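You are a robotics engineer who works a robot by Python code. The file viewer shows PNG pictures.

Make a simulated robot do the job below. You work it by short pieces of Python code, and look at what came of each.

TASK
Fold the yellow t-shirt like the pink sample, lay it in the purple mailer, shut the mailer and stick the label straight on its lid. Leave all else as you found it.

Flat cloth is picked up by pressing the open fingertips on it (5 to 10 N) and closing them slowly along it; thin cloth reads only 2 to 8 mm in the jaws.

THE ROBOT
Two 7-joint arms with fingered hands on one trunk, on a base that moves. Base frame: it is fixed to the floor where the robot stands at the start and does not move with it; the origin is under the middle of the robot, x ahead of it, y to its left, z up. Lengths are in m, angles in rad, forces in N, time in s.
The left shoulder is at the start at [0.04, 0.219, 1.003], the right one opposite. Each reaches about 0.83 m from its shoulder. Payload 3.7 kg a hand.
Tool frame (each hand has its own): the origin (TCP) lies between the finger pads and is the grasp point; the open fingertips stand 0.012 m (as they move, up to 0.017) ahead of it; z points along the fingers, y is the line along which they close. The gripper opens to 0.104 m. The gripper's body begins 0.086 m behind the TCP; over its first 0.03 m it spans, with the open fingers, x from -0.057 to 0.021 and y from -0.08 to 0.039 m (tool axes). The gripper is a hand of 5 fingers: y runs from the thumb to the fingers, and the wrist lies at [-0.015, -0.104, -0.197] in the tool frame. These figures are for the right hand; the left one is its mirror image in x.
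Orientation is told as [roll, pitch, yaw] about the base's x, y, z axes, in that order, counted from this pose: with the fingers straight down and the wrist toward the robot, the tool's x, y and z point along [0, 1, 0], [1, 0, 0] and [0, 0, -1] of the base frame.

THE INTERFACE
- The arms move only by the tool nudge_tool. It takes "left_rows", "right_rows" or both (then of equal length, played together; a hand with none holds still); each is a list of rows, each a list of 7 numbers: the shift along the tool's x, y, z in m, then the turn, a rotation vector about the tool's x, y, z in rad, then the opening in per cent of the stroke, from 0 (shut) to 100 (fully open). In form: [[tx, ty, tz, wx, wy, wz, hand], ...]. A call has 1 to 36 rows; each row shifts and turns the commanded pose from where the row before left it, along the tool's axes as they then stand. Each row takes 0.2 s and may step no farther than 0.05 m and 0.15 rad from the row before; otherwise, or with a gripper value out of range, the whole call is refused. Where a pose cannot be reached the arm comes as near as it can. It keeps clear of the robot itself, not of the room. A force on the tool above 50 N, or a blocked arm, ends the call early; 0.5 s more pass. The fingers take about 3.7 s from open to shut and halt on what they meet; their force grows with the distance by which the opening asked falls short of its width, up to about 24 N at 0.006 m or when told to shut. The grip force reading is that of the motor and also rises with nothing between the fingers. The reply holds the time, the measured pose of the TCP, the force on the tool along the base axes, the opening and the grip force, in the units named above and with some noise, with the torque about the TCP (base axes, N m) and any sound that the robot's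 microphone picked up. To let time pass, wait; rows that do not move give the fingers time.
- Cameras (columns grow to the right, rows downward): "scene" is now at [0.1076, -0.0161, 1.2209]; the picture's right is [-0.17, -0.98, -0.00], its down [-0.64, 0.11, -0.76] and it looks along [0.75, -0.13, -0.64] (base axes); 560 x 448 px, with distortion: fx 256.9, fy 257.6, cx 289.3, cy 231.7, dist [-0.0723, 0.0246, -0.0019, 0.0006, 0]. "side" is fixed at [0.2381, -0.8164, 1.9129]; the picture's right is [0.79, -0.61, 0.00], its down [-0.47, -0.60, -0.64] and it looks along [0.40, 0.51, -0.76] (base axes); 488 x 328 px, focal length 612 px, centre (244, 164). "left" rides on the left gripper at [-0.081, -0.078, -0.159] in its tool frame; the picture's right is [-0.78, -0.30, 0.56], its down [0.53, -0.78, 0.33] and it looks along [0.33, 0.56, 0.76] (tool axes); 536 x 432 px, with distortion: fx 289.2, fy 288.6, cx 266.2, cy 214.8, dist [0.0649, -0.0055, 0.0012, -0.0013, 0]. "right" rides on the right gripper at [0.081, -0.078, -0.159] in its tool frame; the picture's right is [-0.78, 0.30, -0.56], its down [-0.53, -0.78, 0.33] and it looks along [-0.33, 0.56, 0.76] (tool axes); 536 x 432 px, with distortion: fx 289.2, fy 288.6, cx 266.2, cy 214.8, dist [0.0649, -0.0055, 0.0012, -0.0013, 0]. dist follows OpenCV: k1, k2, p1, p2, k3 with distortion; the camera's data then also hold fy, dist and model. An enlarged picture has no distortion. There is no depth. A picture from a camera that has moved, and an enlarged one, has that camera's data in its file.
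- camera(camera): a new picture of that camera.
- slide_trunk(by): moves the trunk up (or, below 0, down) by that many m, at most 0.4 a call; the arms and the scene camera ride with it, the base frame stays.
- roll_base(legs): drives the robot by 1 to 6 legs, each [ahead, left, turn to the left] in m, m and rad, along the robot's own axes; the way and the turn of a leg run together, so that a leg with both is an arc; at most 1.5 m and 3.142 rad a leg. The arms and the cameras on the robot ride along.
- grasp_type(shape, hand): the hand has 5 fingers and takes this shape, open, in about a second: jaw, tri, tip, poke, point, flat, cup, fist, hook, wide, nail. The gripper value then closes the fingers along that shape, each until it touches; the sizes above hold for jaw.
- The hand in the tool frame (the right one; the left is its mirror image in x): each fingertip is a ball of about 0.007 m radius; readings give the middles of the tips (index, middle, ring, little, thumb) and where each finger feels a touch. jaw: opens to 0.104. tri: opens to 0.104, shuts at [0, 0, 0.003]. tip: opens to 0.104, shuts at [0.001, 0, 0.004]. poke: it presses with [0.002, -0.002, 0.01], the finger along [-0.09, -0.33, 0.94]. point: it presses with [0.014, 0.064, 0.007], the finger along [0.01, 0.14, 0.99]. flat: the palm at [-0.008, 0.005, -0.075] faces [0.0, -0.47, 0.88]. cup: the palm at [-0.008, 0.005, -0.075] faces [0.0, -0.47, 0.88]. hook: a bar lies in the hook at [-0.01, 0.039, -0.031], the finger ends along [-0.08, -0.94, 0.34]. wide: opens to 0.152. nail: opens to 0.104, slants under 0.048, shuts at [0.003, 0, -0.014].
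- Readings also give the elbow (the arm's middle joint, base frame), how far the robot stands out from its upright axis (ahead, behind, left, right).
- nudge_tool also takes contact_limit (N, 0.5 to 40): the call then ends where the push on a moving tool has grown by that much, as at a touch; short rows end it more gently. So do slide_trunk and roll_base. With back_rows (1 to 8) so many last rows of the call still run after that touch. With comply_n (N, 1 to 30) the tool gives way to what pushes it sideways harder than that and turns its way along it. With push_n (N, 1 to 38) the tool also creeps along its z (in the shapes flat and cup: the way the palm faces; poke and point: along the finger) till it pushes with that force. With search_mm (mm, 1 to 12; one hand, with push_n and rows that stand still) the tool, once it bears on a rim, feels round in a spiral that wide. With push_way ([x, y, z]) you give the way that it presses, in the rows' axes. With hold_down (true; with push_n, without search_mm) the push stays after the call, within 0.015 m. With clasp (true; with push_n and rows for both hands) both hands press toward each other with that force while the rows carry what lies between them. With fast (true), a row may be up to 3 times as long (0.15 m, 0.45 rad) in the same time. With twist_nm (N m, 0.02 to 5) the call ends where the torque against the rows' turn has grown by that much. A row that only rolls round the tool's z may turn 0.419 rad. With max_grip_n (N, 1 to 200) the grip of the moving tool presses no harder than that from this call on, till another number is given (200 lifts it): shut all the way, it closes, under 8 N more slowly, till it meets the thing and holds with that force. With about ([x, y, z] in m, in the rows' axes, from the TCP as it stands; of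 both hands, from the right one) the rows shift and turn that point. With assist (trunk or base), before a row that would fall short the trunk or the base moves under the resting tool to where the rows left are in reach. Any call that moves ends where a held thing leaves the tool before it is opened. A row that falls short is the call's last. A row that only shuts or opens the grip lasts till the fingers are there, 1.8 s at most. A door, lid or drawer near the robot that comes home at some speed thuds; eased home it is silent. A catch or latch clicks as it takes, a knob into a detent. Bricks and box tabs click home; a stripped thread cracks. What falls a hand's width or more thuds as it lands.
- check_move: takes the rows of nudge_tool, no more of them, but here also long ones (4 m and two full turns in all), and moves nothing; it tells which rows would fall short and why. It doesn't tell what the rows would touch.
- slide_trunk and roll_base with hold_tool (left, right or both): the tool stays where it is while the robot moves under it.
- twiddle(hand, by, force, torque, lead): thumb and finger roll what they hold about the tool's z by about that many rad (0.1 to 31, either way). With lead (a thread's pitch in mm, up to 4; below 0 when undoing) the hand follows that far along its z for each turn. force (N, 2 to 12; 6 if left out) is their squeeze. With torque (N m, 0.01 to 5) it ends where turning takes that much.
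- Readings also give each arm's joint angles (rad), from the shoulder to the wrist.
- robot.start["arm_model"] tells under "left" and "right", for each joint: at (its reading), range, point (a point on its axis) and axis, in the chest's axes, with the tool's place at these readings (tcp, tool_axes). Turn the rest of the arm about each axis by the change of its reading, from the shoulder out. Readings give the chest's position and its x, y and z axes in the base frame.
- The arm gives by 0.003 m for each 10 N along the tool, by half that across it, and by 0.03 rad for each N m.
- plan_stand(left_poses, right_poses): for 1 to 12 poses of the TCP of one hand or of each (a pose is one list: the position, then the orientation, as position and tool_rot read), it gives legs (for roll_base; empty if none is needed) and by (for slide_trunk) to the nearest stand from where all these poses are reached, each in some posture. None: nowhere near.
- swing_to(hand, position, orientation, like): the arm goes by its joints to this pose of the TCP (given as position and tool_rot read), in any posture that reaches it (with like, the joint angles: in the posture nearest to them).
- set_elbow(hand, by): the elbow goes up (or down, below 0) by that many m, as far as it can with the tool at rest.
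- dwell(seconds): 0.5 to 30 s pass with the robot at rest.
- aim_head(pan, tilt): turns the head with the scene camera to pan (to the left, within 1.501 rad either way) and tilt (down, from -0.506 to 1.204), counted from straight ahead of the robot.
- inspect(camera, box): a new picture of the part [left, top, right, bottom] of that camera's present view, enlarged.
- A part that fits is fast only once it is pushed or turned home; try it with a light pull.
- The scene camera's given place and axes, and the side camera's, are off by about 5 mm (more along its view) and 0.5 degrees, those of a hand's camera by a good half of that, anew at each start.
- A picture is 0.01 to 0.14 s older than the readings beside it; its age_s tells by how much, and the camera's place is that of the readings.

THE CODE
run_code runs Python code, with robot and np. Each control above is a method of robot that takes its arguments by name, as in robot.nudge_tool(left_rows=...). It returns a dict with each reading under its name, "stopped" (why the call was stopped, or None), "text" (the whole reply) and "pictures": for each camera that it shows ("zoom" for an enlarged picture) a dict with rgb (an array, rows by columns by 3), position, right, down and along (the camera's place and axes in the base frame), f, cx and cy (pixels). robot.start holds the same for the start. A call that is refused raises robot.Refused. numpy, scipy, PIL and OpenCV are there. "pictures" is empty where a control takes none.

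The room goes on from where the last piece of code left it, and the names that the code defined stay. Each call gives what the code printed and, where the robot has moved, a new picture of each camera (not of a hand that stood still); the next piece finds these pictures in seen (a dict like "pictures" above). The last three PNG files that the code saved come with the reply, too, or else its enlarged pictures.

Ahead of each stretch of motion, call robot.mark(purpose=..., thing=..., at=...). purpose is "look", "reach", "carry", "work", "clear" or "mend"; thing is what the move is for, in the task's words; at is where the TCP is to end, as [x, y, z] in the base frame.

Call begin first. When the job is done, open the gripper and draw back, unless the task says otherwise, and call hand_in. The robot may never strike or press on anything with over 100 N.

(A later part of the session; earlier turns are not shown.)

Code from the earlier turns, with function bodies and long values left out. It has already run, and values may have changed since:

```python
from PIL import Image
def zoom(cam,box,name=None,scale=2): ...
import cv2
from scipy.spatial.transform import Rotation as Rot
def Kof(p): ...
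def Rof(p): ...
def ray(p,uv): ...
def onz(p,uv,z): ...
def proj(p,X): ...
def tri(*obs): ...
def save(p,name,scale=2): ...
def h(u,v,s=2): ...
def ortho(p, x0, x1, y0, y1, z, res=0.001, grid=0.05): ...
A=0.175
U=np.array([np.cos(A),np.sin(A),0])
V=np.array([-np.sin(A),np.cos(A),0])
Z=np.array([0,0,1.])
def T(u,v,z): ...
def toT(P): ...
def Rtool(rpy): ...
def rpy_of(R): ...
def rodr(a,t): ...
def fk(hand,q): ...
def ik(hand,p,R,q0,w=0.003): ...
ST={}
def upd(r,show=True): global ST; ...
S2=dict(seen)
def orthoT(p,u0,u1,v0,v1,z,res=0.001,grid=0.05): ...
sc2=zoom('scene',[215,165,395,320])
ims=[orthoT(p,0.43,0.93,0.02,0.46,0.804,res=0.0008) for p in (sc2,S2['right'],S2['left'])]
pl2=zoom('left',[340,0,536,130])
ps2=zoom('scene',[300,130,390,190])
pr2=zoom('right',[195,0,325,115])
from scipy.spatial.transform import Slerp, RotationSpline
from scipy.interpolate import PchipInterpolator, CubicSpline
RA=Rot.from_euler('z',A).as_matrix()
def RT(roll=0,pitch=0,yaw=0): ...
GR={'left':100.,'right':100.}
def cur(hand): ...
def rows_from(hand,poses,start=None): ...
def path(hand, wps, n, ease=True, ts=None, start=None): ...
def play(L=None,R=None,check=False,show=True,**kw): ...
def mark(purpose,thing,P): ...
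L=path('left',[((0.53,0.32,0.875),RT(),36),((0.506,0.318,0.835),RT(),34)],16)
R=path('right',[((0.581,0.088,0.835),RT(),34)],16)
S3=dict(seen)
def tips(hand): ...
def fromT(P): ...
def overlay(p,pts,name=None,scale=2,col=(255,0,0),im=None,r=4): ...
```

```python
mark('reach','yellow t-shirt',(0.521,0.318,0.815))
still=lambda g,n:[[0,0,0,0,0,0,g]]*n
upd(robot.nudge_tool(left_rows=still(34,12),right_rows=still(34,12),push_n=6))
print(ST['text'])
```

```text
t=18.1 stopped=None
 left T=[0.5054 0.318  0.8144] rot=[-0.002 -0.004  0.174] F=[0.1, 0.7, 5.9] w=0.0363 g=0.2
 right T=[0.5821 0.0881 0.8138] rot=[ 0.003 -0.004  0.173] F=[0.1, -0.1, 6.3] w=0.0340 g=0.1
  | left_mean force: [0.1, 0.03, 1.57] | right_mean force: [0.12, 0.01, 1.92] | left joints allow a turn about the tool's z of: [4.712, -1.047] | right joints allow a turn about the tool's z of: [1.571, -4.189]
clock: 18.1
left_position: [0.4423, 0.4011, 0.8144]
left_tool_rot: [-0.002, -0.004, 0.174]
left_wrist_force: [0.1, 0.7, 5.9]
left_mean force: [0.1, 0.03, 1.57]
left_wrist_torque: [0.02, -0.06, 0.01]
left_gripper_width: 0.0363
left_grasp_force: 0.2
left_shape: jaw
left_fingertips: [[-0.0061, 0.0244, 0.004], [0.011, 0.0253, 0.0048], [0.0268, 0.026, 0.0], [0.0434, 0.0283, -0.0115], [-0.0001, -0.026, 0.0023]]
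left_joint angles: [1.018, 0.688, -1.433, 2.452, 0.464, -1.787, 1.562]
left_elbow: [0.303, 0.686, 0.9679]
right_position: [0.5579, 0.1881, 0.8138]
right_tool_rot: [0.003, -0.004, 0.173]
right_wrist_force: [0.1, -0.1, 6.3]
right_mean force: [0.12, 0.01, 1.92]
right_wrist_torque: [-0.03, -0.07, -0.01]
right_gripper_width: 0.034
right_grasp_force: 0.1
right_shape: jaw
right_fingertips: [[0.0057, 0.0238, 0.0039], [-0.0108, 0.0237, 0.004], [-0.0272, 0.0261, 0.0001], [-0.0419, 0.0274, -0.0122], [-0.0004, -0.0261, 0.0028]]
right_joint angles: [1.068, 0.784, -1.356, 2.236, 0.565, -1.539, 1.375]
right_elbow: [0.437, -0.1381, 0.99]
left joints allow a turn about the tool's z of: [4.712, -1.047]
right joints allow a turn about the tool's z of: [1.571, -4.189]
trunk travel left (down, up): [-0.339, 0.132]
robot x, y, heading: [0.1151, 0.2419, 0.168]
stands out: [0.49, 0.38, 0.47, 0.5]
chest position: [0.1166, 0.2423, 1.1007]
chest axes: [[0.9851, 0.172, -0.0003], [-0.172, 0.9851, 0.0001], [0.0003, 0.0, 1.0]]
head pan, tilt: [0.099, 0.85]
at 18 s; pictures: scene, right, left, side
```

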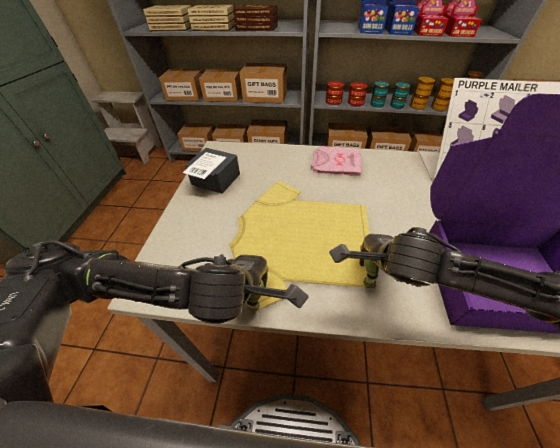

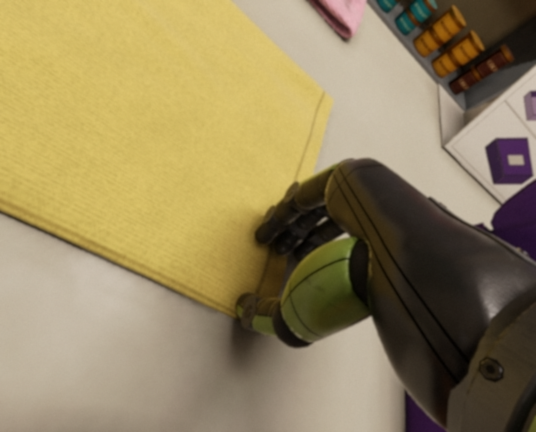

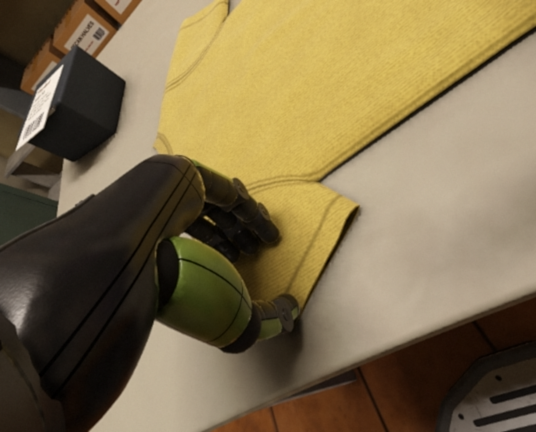

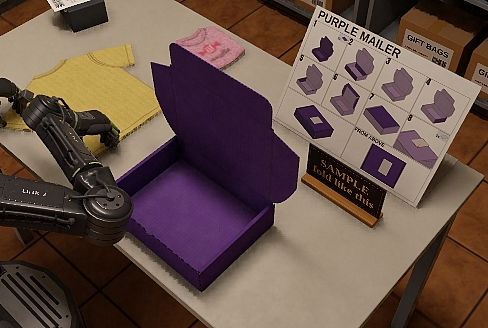

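```python
def closing(g0,dy,n=10,extra=3):
    return [[0,dy/n,0,0,0,0,g0*(1-(i+1)/n)] for i in range(n)]+still(0,extra)
upd(robot.nudge_tool(left_rows=closing(34,0.015),right_rows=closing(34,0.015),push_n=6))
GR['left']=GR['right']=0
print(ST['left_fingertips'],ST['right_fingertips'])
a=zoom('right',[170,170,370,360],'z1.png');b=zoom('left',[190,150,400,350],'z2.png')
```

```text
t=21.4 stopped=None
 left T=[0.5197 0.3171 0.8139] rot=[-0.003 -0.004  0.172] F=[-0.6, -1.5, 6.8] w=0.0046 g=24.2
 right T=[0.5954 0.0893 0.8142] rot=[ 0.007 -0.002  0.175] F=[-0.6, 1.5, 6.4] w=0.0036 g=24.2
  | left_mean force: [-0.8, -0.73, 6.53] | right_mean force: [-0.9, 0.14, 6.84] | left joints allow a turn about the tool's z of: [4.538, -1.222] | right joints allow a turn about the tool's z of: [1.571, -4.189]
[[-0.0055, 0.0108, 0.0041], [0.0101, 0.0077, 0.0028], [0.0272, 0.0045, 0.0], [0.0432, 0.006, -0.0122], [-0.0004, -0.0037, 0.0002]] [[0.0045, 0.0111, 0.0056], [-0.0126, 0.0085, 0.0038], [-0.0273, 0.0028, 0.0009], [-0.0422, 0.0056, -0.0113], [-0.0006, -0.003, -0.0001]]
at 22 s; pictures: scene, right, left, side, z1.png, z2.png
```

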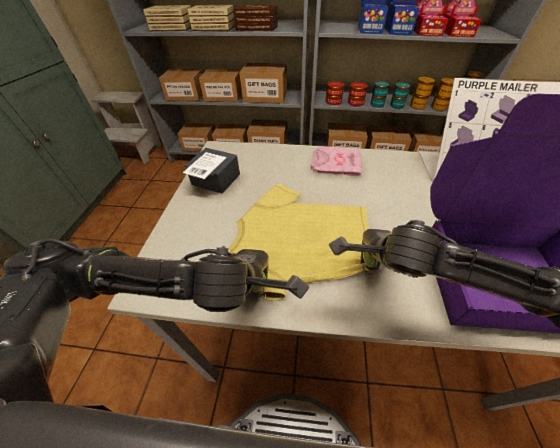

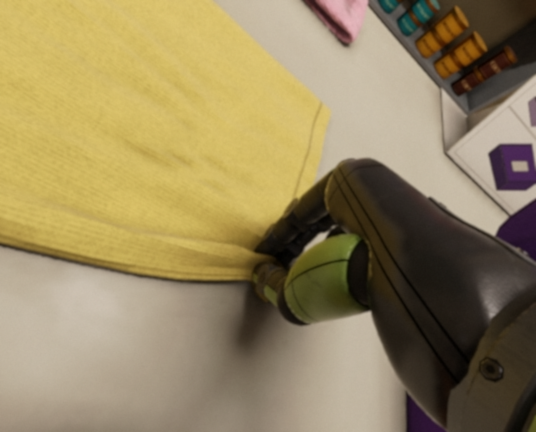

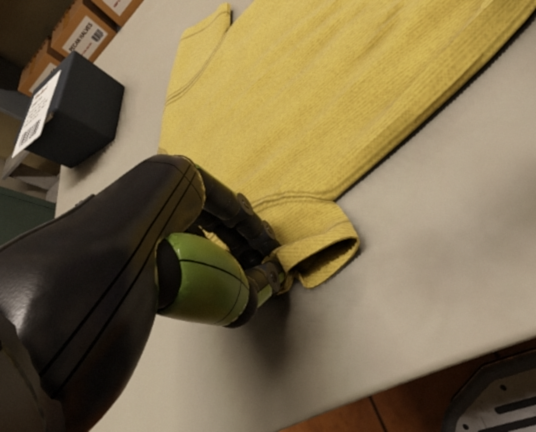

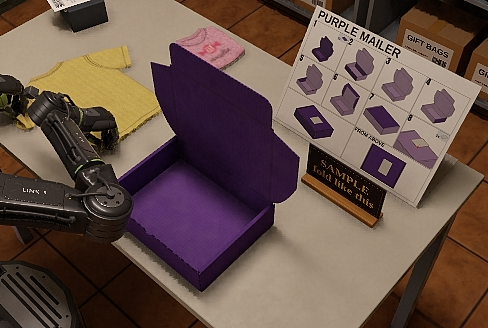

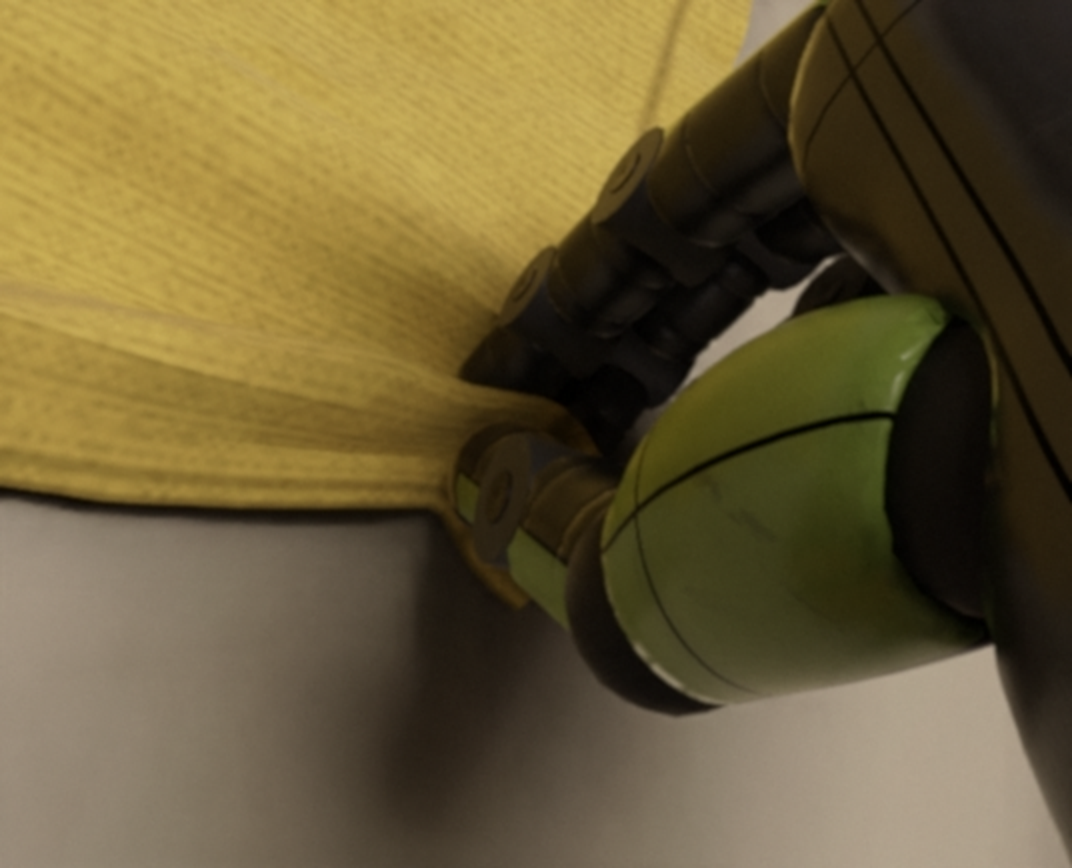

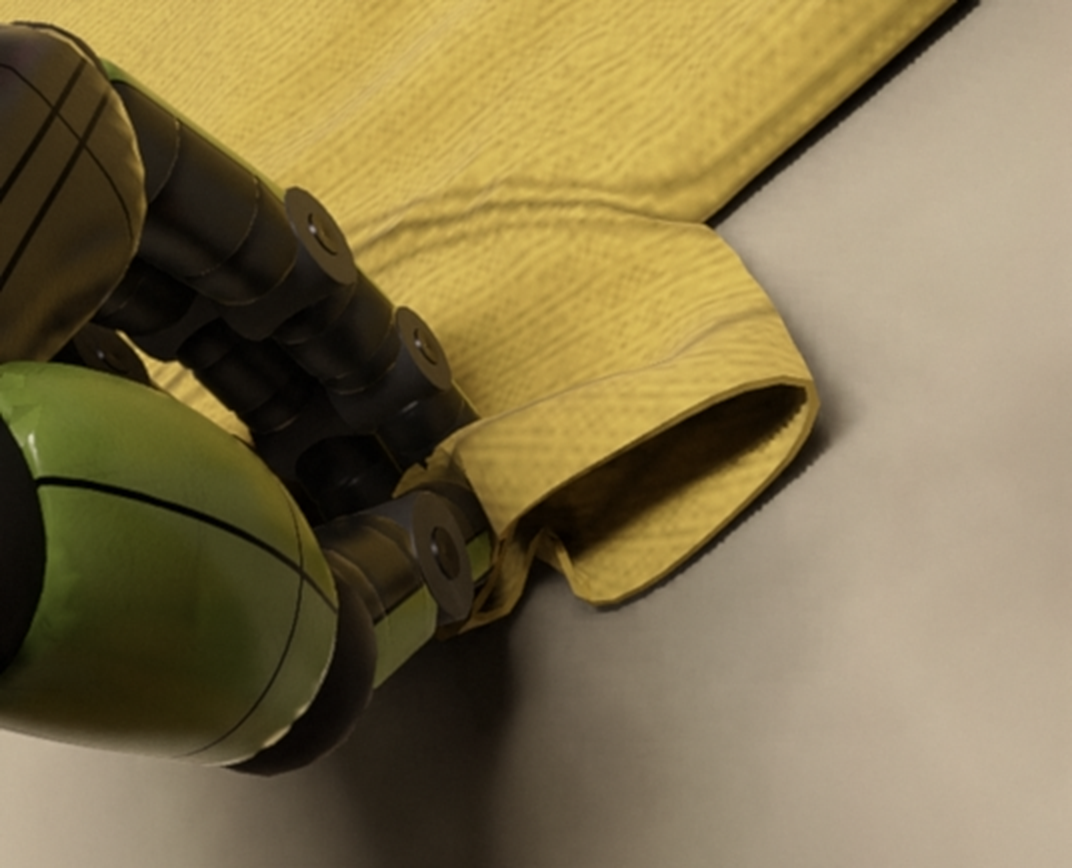

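```python
def topview(name='z1.png',cams=('scene','right','left'),z=0.804,box=(0.43,0.93,0.02,0.46),res=0.0008):
    ims=[]
    for c in cams:
        if c in('scene','side'):
            p=robot.camera(camera=c)['pictures'][c]
            uv=proj(p,fromT([[box[0],box[2],z],[box[0],box[3],z],[box[1],box[2],z],[box[1],box[3],z]]))
            H,W=p['rgb'].shape[:2]
            bx=[int(max(0,uv[:,0].min())),int(max(0,uv[:,1].min())),int(min(W,uv[:,0].max())),int(min(H,uv[:,1].max()))]
            p=zoom(c,bx)
        else: p=robot.camera(camera=c)['pictures'][c]
        ims.append(orthoT(p,*box,z,res=res))
    Image.fromarray(np.hstack(ims)).save(name)
topview()
```

```text
at 22 s; pictures: z1.png
```

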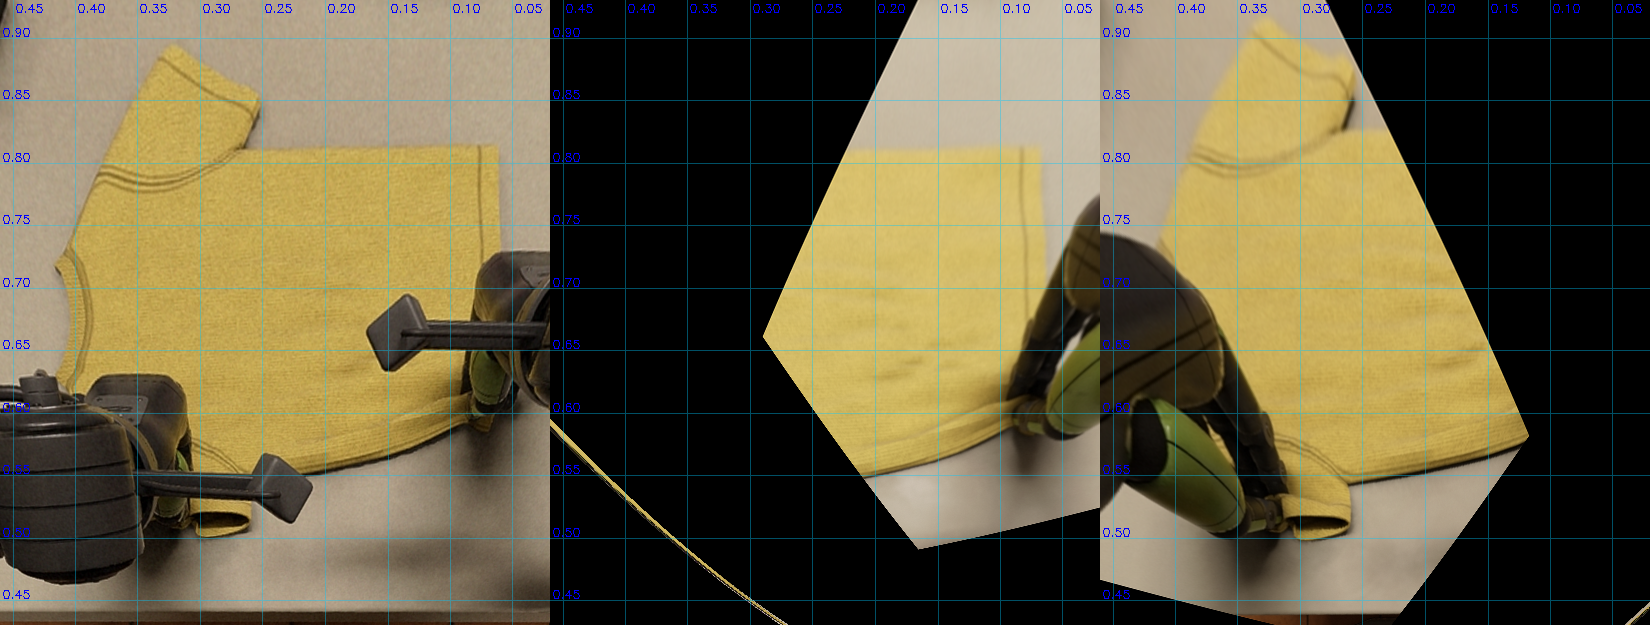

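```python
L=path('left',[((0.535,0.317,0.858),RT(0,0.08,0),0),((0.598,0.317,0.888),RT(0,0.3,0),0),((0.658,0.317,0.866),RT(0,0.55,0),0),((0.688,0.317,0.832),RT(0,0.7,0),0)],20,ts=[0.25,0.5,0.77,1])
R=path('right',[((0.594,0.089,0.828),RT(0,0.08,0),0),((0.603,0.089,0.838),RT(0,0.3,0),0),((0.618,0.089,0.836),RT(0,0.55,0),0),((0.630,0.089,0.828),RT(0,0.7,0),0)],20,ts=[0.25,0.5,0.77,1])
play(L,R,check=True)
mark('work','yellow t-shirt',(0.688,0.317,0.832))
play(L,R)
print(toT(ST['left_elbow']),toT(ST['right_elbow']))
topview()
a=zoom('scene',[215,165,395,320],'z2.png')
```

```text
every row is in reach
left fingertips at the last pose, as now bent (base frame): [[0.628, 0.429, 0.819], [0.624, 0.445, 0.822], [0.621, 0.46, 0.826], [0.627, 0.478, 0.834], [0.62, 0.433, 0.83]]
right fingertips at the last pose, as now bent (base frame): [[0.611, 0.199, 0.815], [0.612, 0.185, 0.816], [0.613, 0.17, 0.823], [0.624, 0.157, 0.831], [0.604, 0.194, 0.827]]
t=26.3 stopped=None
 left T=[0.689  0.318  0.8283] rot=[0.    0.704 0.178] F=[-0.1, -0.1, 0.1] w=0.0033 g=24.3
 right T=[0.6305 0.088  0.8247] rot=[-0.004  0.698  0.173] F=[0.1, 0.1, 0.2] w=0.0033 g=24.1
  | left joints allow a turn about the tool's z of: [1.222, -1.047] | right joints allow a turn about the tool's z of: [1.571, -1.745]
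[0.4964 0.5056 1.0229] [ 0.4707 -0.1348  1.0141]
at 26 s; pictures: scene, right, left, side, z1.png, z2.png
```

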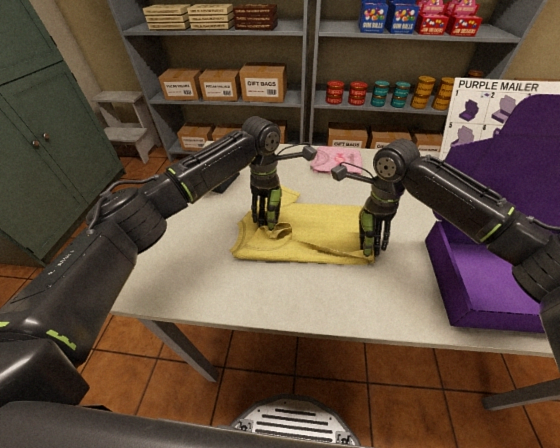

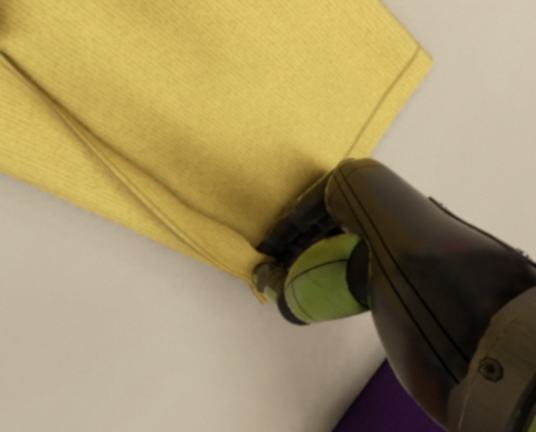

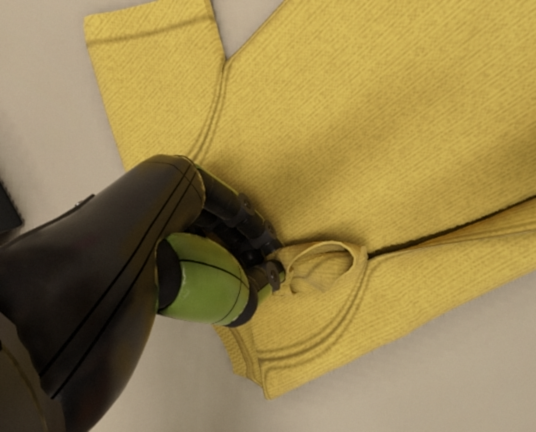

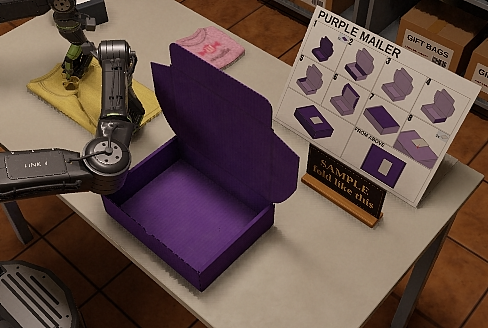

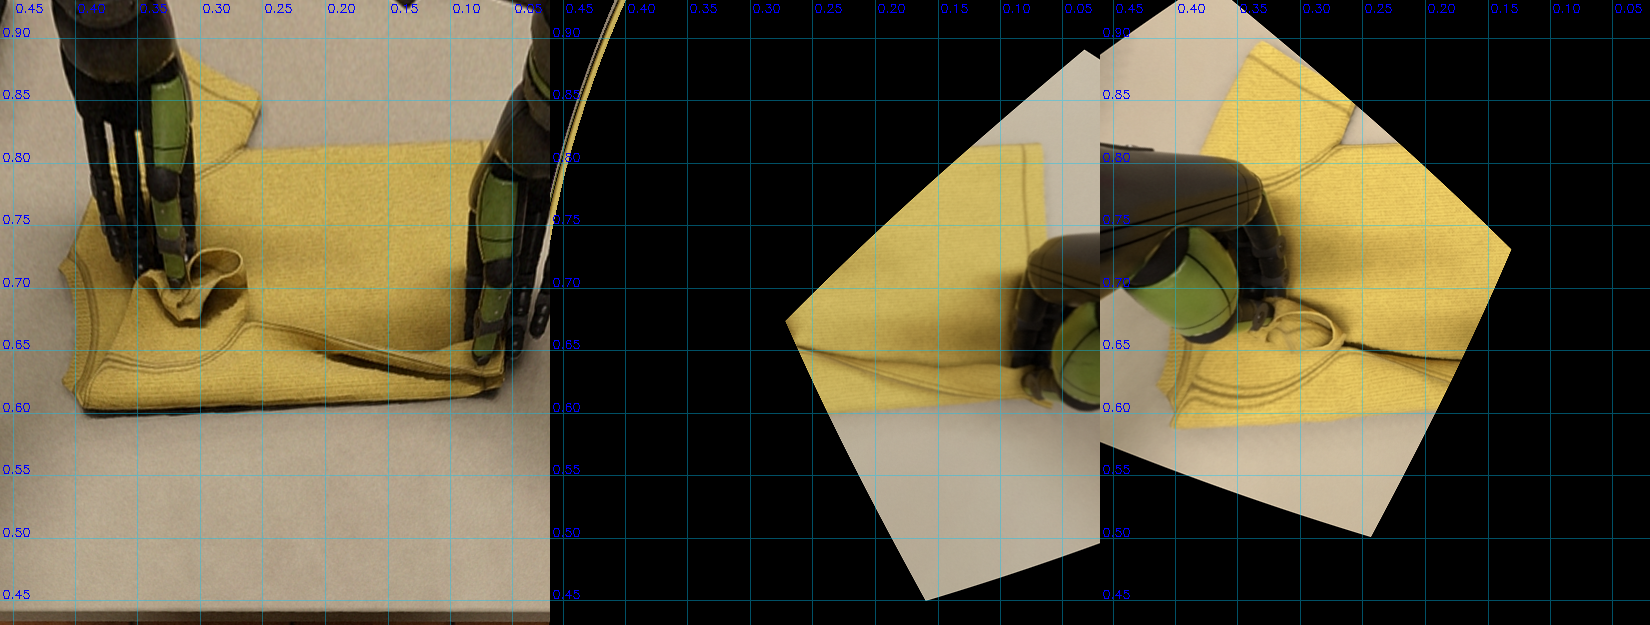

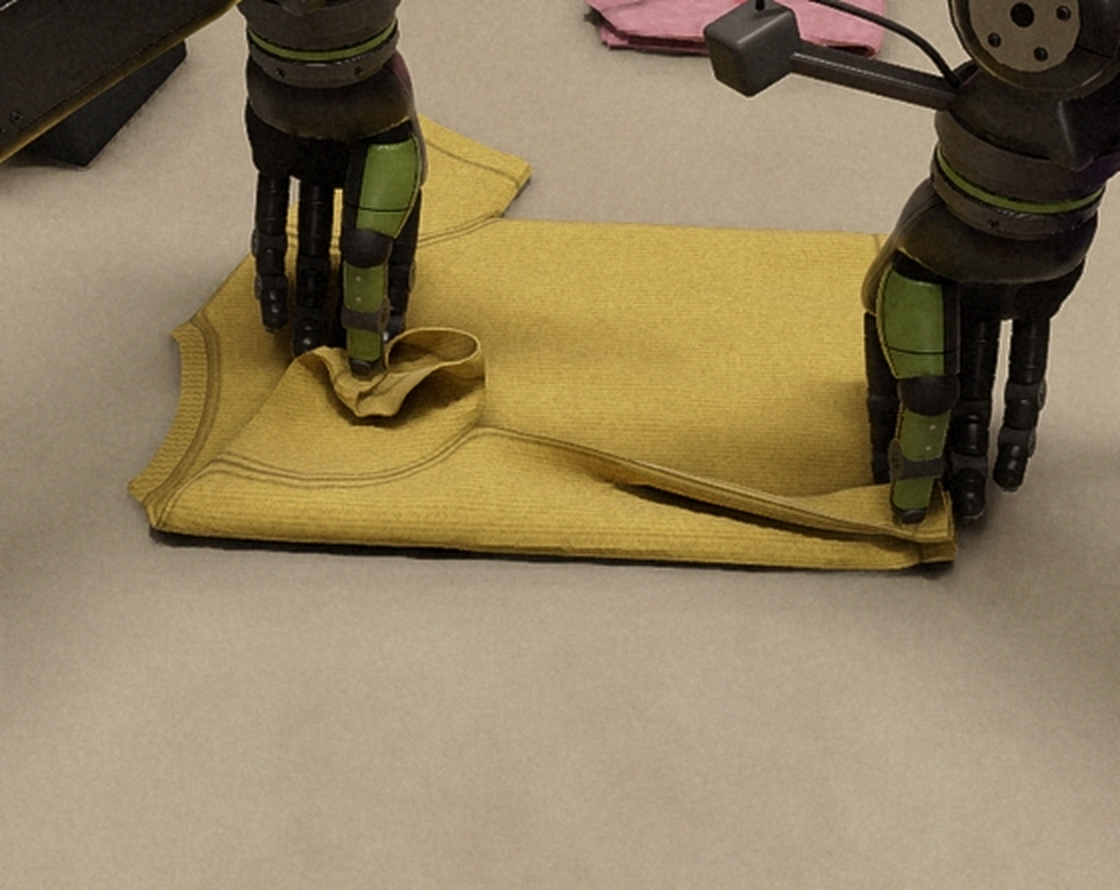

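```python
L=path('left',[((0.697,0.317,0.833),RT(0,0.62,0),14),((0.725,0.317,0.836),RT(0,0.45,0),30),((0.765,0.317,0.85),RT(0,0.25,0),34)],12,ts=[0.3,0.65,1])
R=path('right',[((0.637,0.088,0.830),RT(0,0.62,0),14),((0.665,0.088,0.833),RT(0,0.45,0),30),((0.705,0.088,0.847),RT(0,0.25,0),34)],12,ts=[0.3,0.65,1])
mark('clear','yellow t-shirt',(0.765,0.317,0.85))
play(L,R)
topview()
a=zoom('scene',[215,165,395,320],'z2.png')
```

```text
t=29.1 stopped=None
 left T=[0.7647 0.3173 0.85  ] rot=[0.003 0.249 0.176] F=[-0.2, -0.1, -0.2] w=0.0343 g=0.0
 right T=[0.7054 0.0877 0.8468] rot=[-0.007  0.253  0.175] F=[0.1, 0.0, 0.1] w=0.0347 g=0.0
  | left joints allow a turn about the tool's z of: [1.222, -1.222] | right joints allow a turn about the tool's z of: [1.745, -1.92]
at 29 s; pictures: scene, right, left, side, z1.png, z2.png
```

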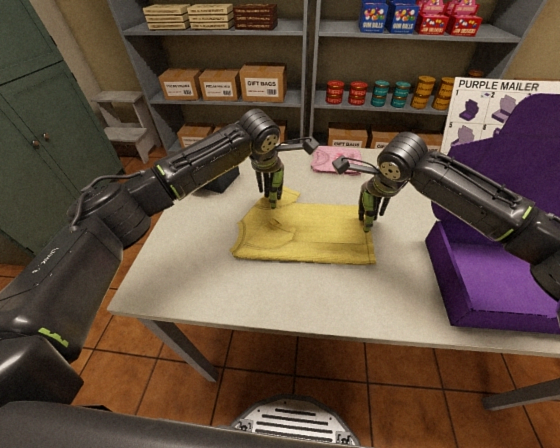

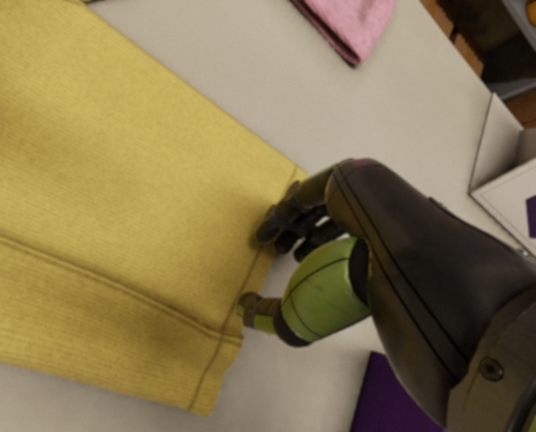

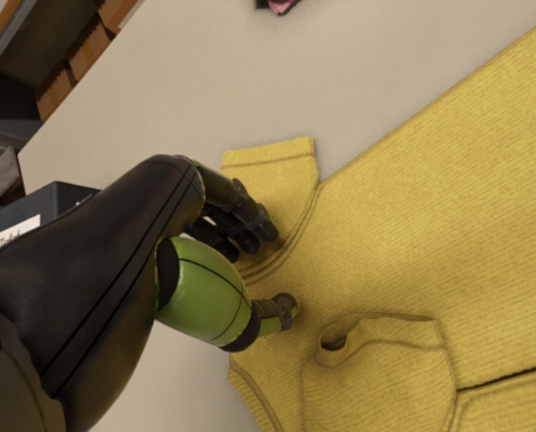

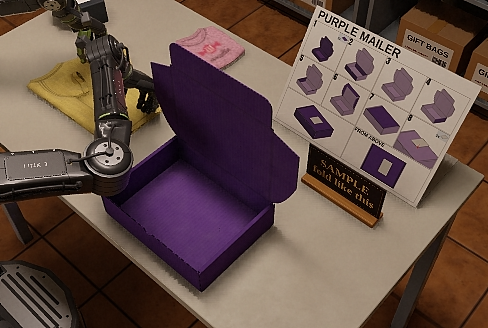

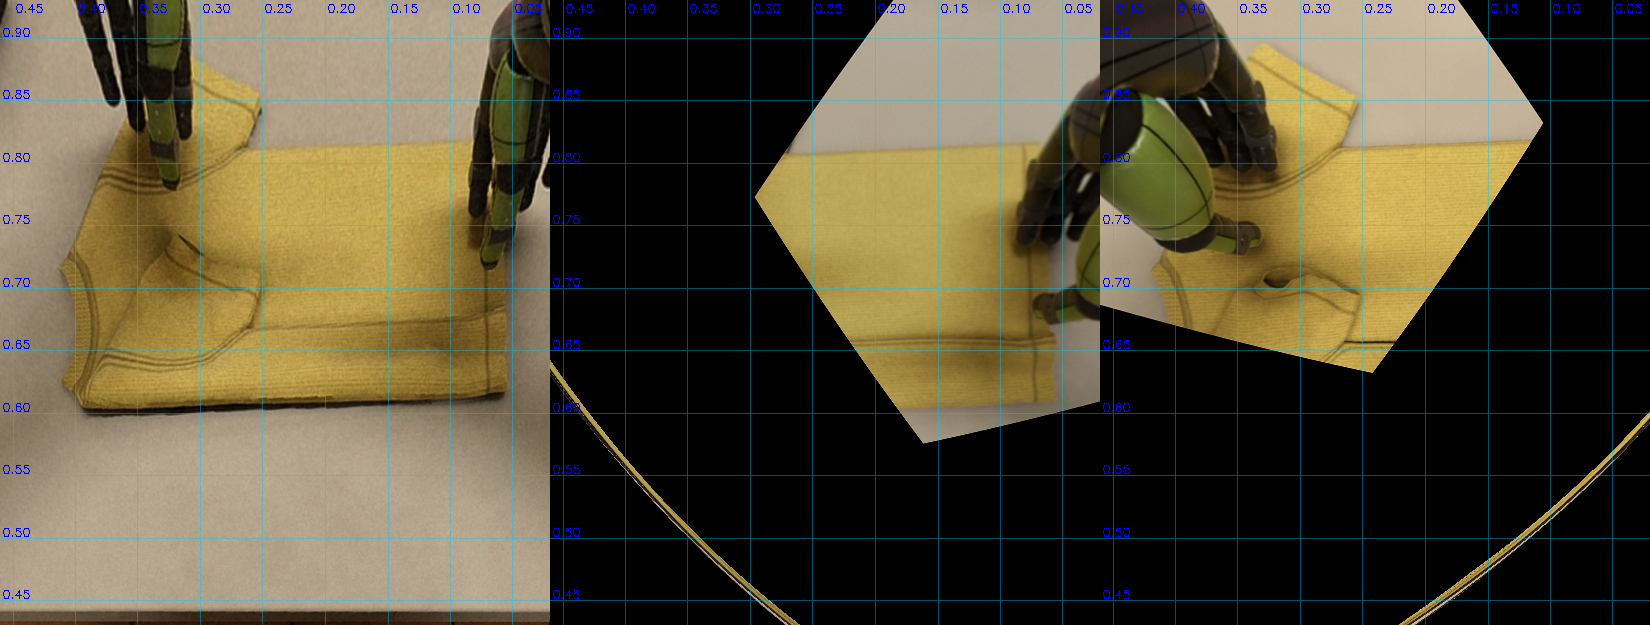

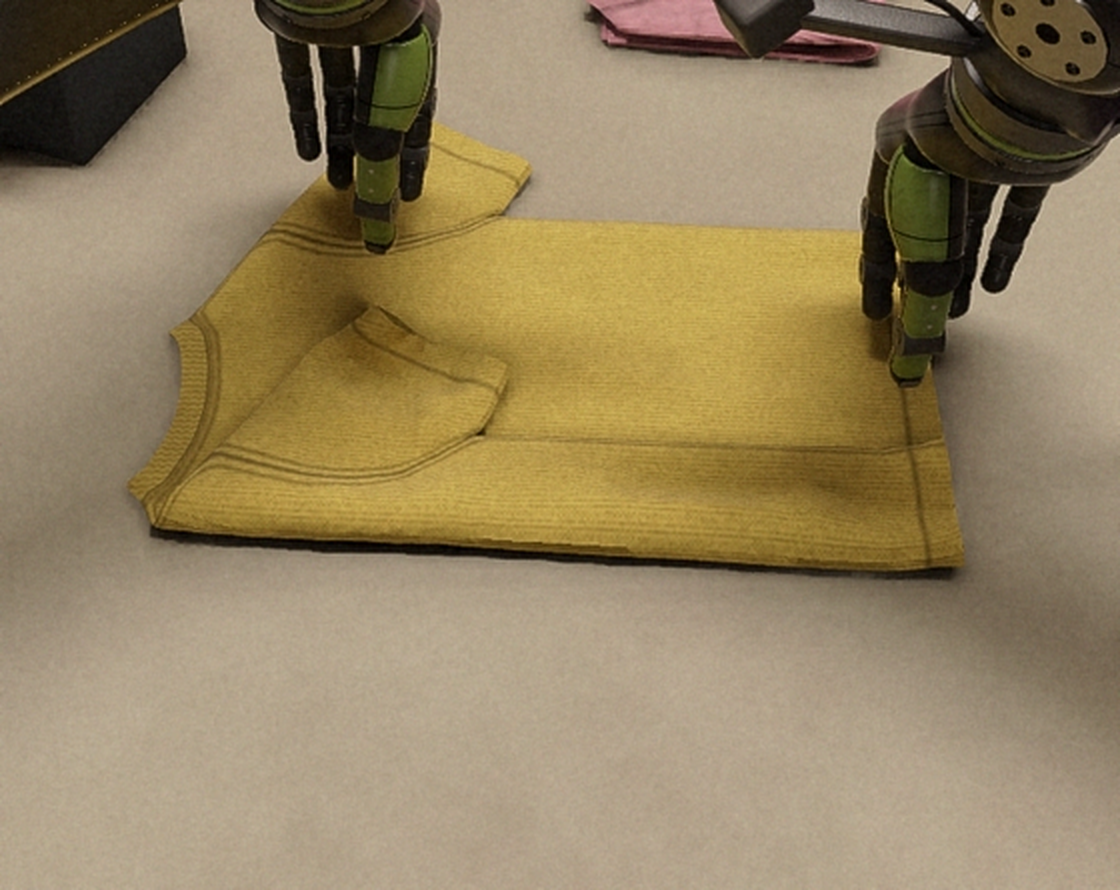

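```python
L=path('left',[((0.83,0.319,0.845),RT(0,0.05,0),34),((0.853,0.319,0.828),RT(),34)],8)
R=path('right',[((0.765,0.088,0.843),RT(0,0.05,0),34),((0.786,0.088,0.828),RT(),34)],8)
play(L,R,check=True)
mark('reach','yellow t-shirt',(0.853,0.319,0.815))
play(L,R)
print(toT(ST['left_elbow']),toT(ST['right_elbow']))
for hand,box,nm in (('right',[190,170,370,350],'z1.png'),('left',[200,160,390,350],'z2.png')):
    p=zoom(hand,box); t=tips(hand); d=t.copy(); d[:,2]=0.804
    im=overlay(p,t); overlay(p,d,nm,im=im,col=(0,0,255))
```

```text
every row is in reach
left fingertips at the last pose, as now bent (base frame): [[0.81, 0.461, 0.824], [0.807, 0.478, 0.824], [0.805, 0.495, 0.828], [0.803, 0.51, 0.84], [0.76, 0.458, 0.825]]
right fingertips at the last pose, as now bent (base frame): [[0.782, 0.234, 0.824], [0.785, 0.217, 0.824], [0.788, 0.201, 0.828], [0.792, 0.186, 0.84], [0.734, 0.219, 0.825]]
t=31.3 stopped=None
 left T=[0.8535 0.319  0.8283] rot=[0.003 0.005 0.173] F=[0.0, -0.3, -0.1] w=0.0343 g=0.0
 right T=[0.7857 0.088  0.8272] rot=[0.002 0.003 0.174] F=[0.1, 0.1, 0.3] w=0.0347 g=0.2
  | left joints allow a turn about the tool's z of: [0.873, -0.873] | right joints allow a turn about the tool's z of: [1.571, -1.571]
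[0.4993 0.4927 1.023 ] [ 0.4699 -0.1329  1.011 ]
at 31 s; pictures: scene, right, left, side, z1.png, z2.png
```

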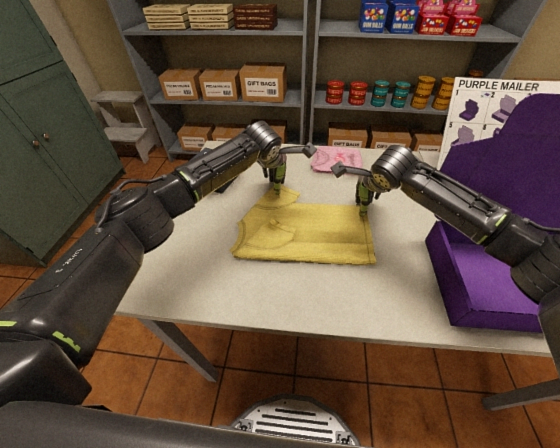

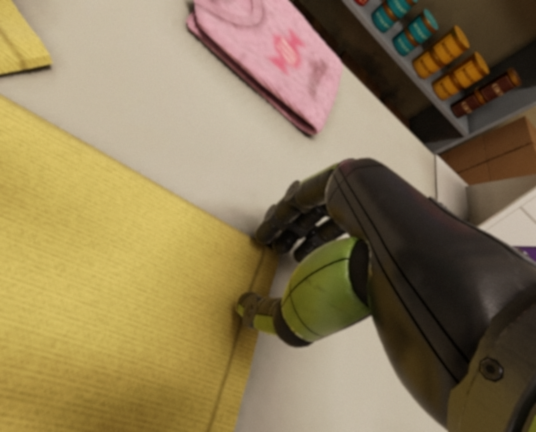

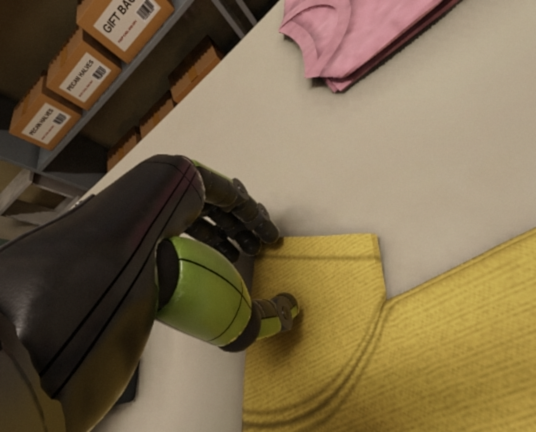

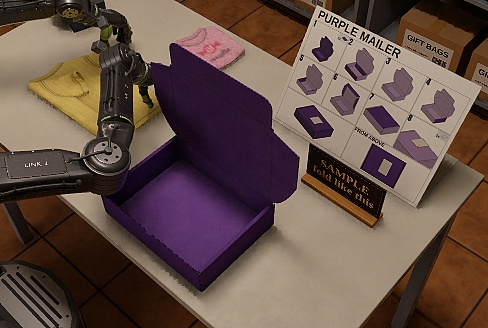

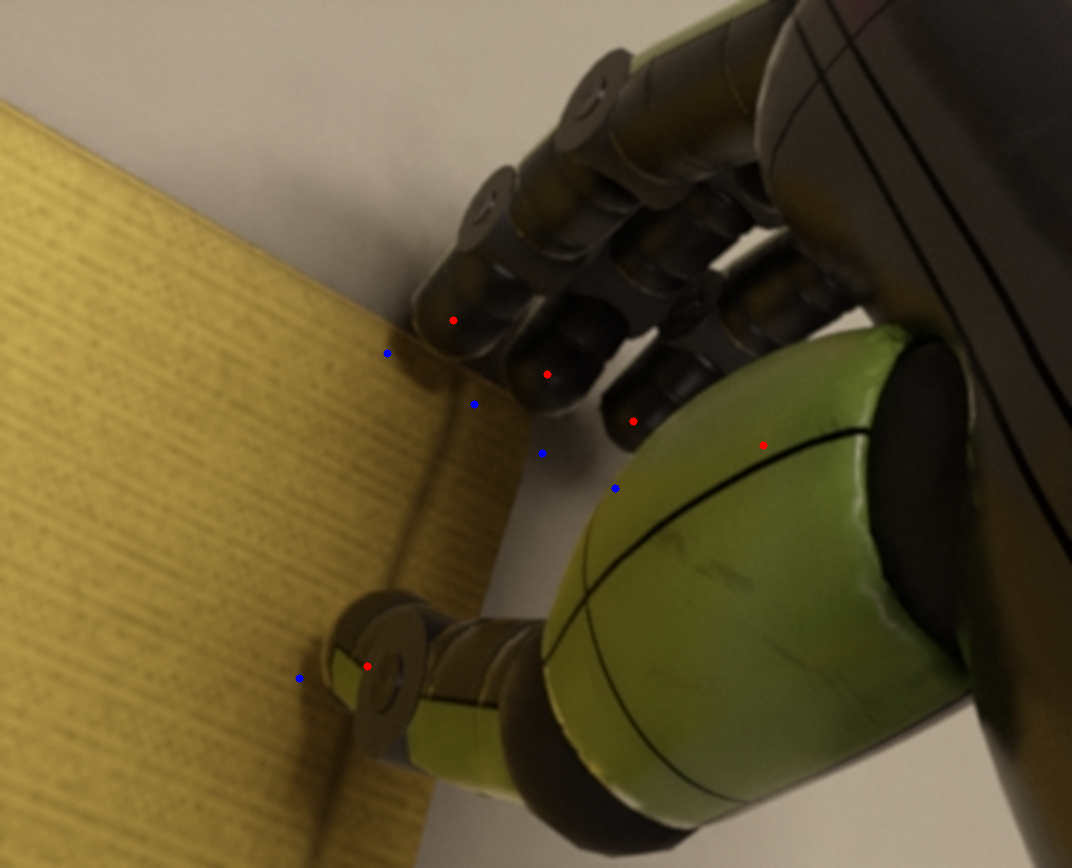

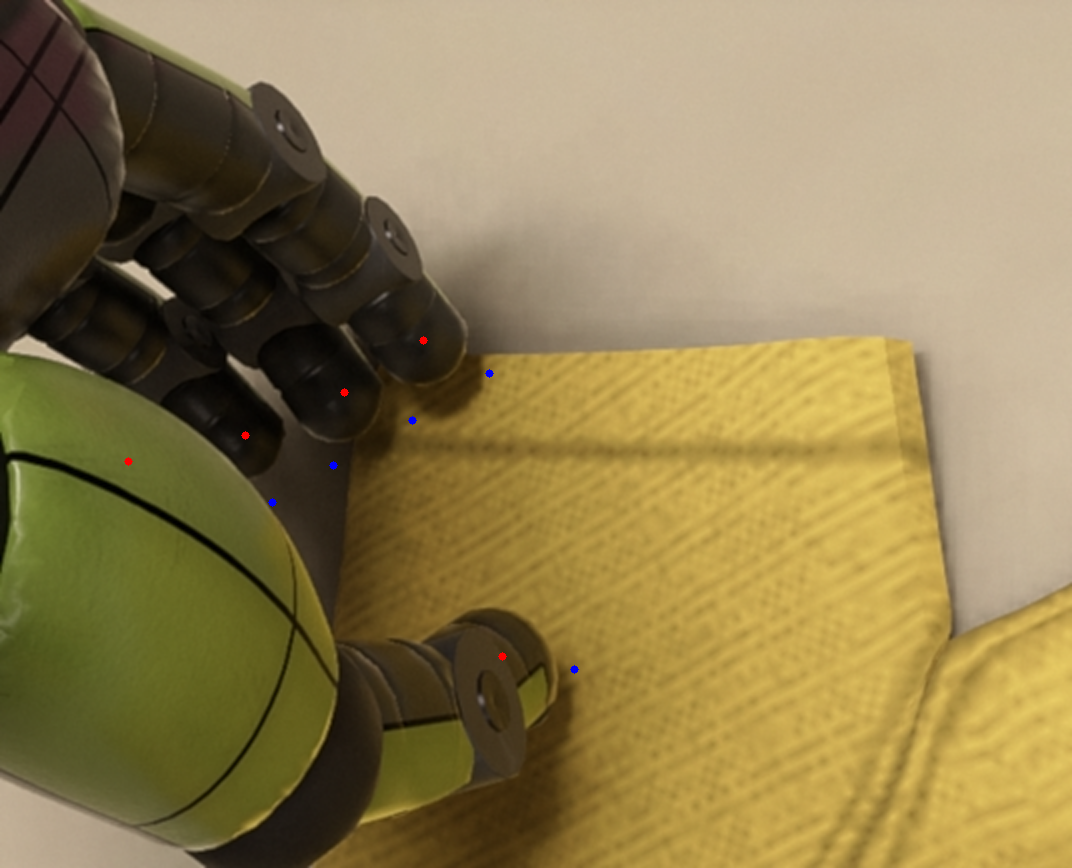

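```python
upd(robot.nudge_tool(left_rows=[[0,-0.0015,0.002,0,0,0,34]]*2+still(34,7),right_rows=[[0,-0.0005,0.002,0,0,0,34]]*2+still(34,7),push_n=6))
if min(ST['left_wrist_force'][2],ST['right_wrist_force'][2])>4:
    upd(robot.nudge_tool(left_rows=closing(34,-0.024,extra=2),right_rows=closing(34,-0.024,extra=2),push_n=6))
    GR['left']=GR['right']=0
topview()
a=zoom('right',[170,170,370,360],'z2.png');b=zoom('left',[190,150,400,350],'z3.png')
```

```text
t=33.6 stopped=None
 left T=[0.8503 0.3184 0.8153] rot=[ 0.    -0.005  0.171] F=[-0.4, 0.1, 6.6] w=0.0347 g=0.2
 right T=[0.7845 0.0879 0.8141] rot=[0.004 0.002 0.174] F=[0.1, -0.3, 7.2] w=0.0343 g=0.1
  | left_mean force: [0.07, -0.01, 4.35] | right_mean force: [0.18, -0.07, 4.35] | left joints allow a turn about the tool's z of: [0.873, -0.873] | right joints allow a turn about the tool's z of: [1.396, -1.571]
t=36.6 stopped=None
 left T=[0.827  0.3191 0.8154] rot=[-0.002 -0.009  0.175] F=[1.5, 0.2, 6.8] w=0.0033 g=24.1
 right T=[0.7616 0.0892 0.8135] rot=[ 0.005 -0.004  0.174] F=[0.3, 1.6, 7.2] w=0.0066 g=23.5
  | left_mean force: [1.3, 0.41, 6.96] | right_mean force: [1.0, 0.24, 6.44] | left joints allow a turn about the tool's z of: [1.047, -1.047] | right joints allow a turn about the tool's z of: [1.745, -1.745]
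at 37 s; pictures: scene, right, left, side, z1.png, z2.png, z3.png
```

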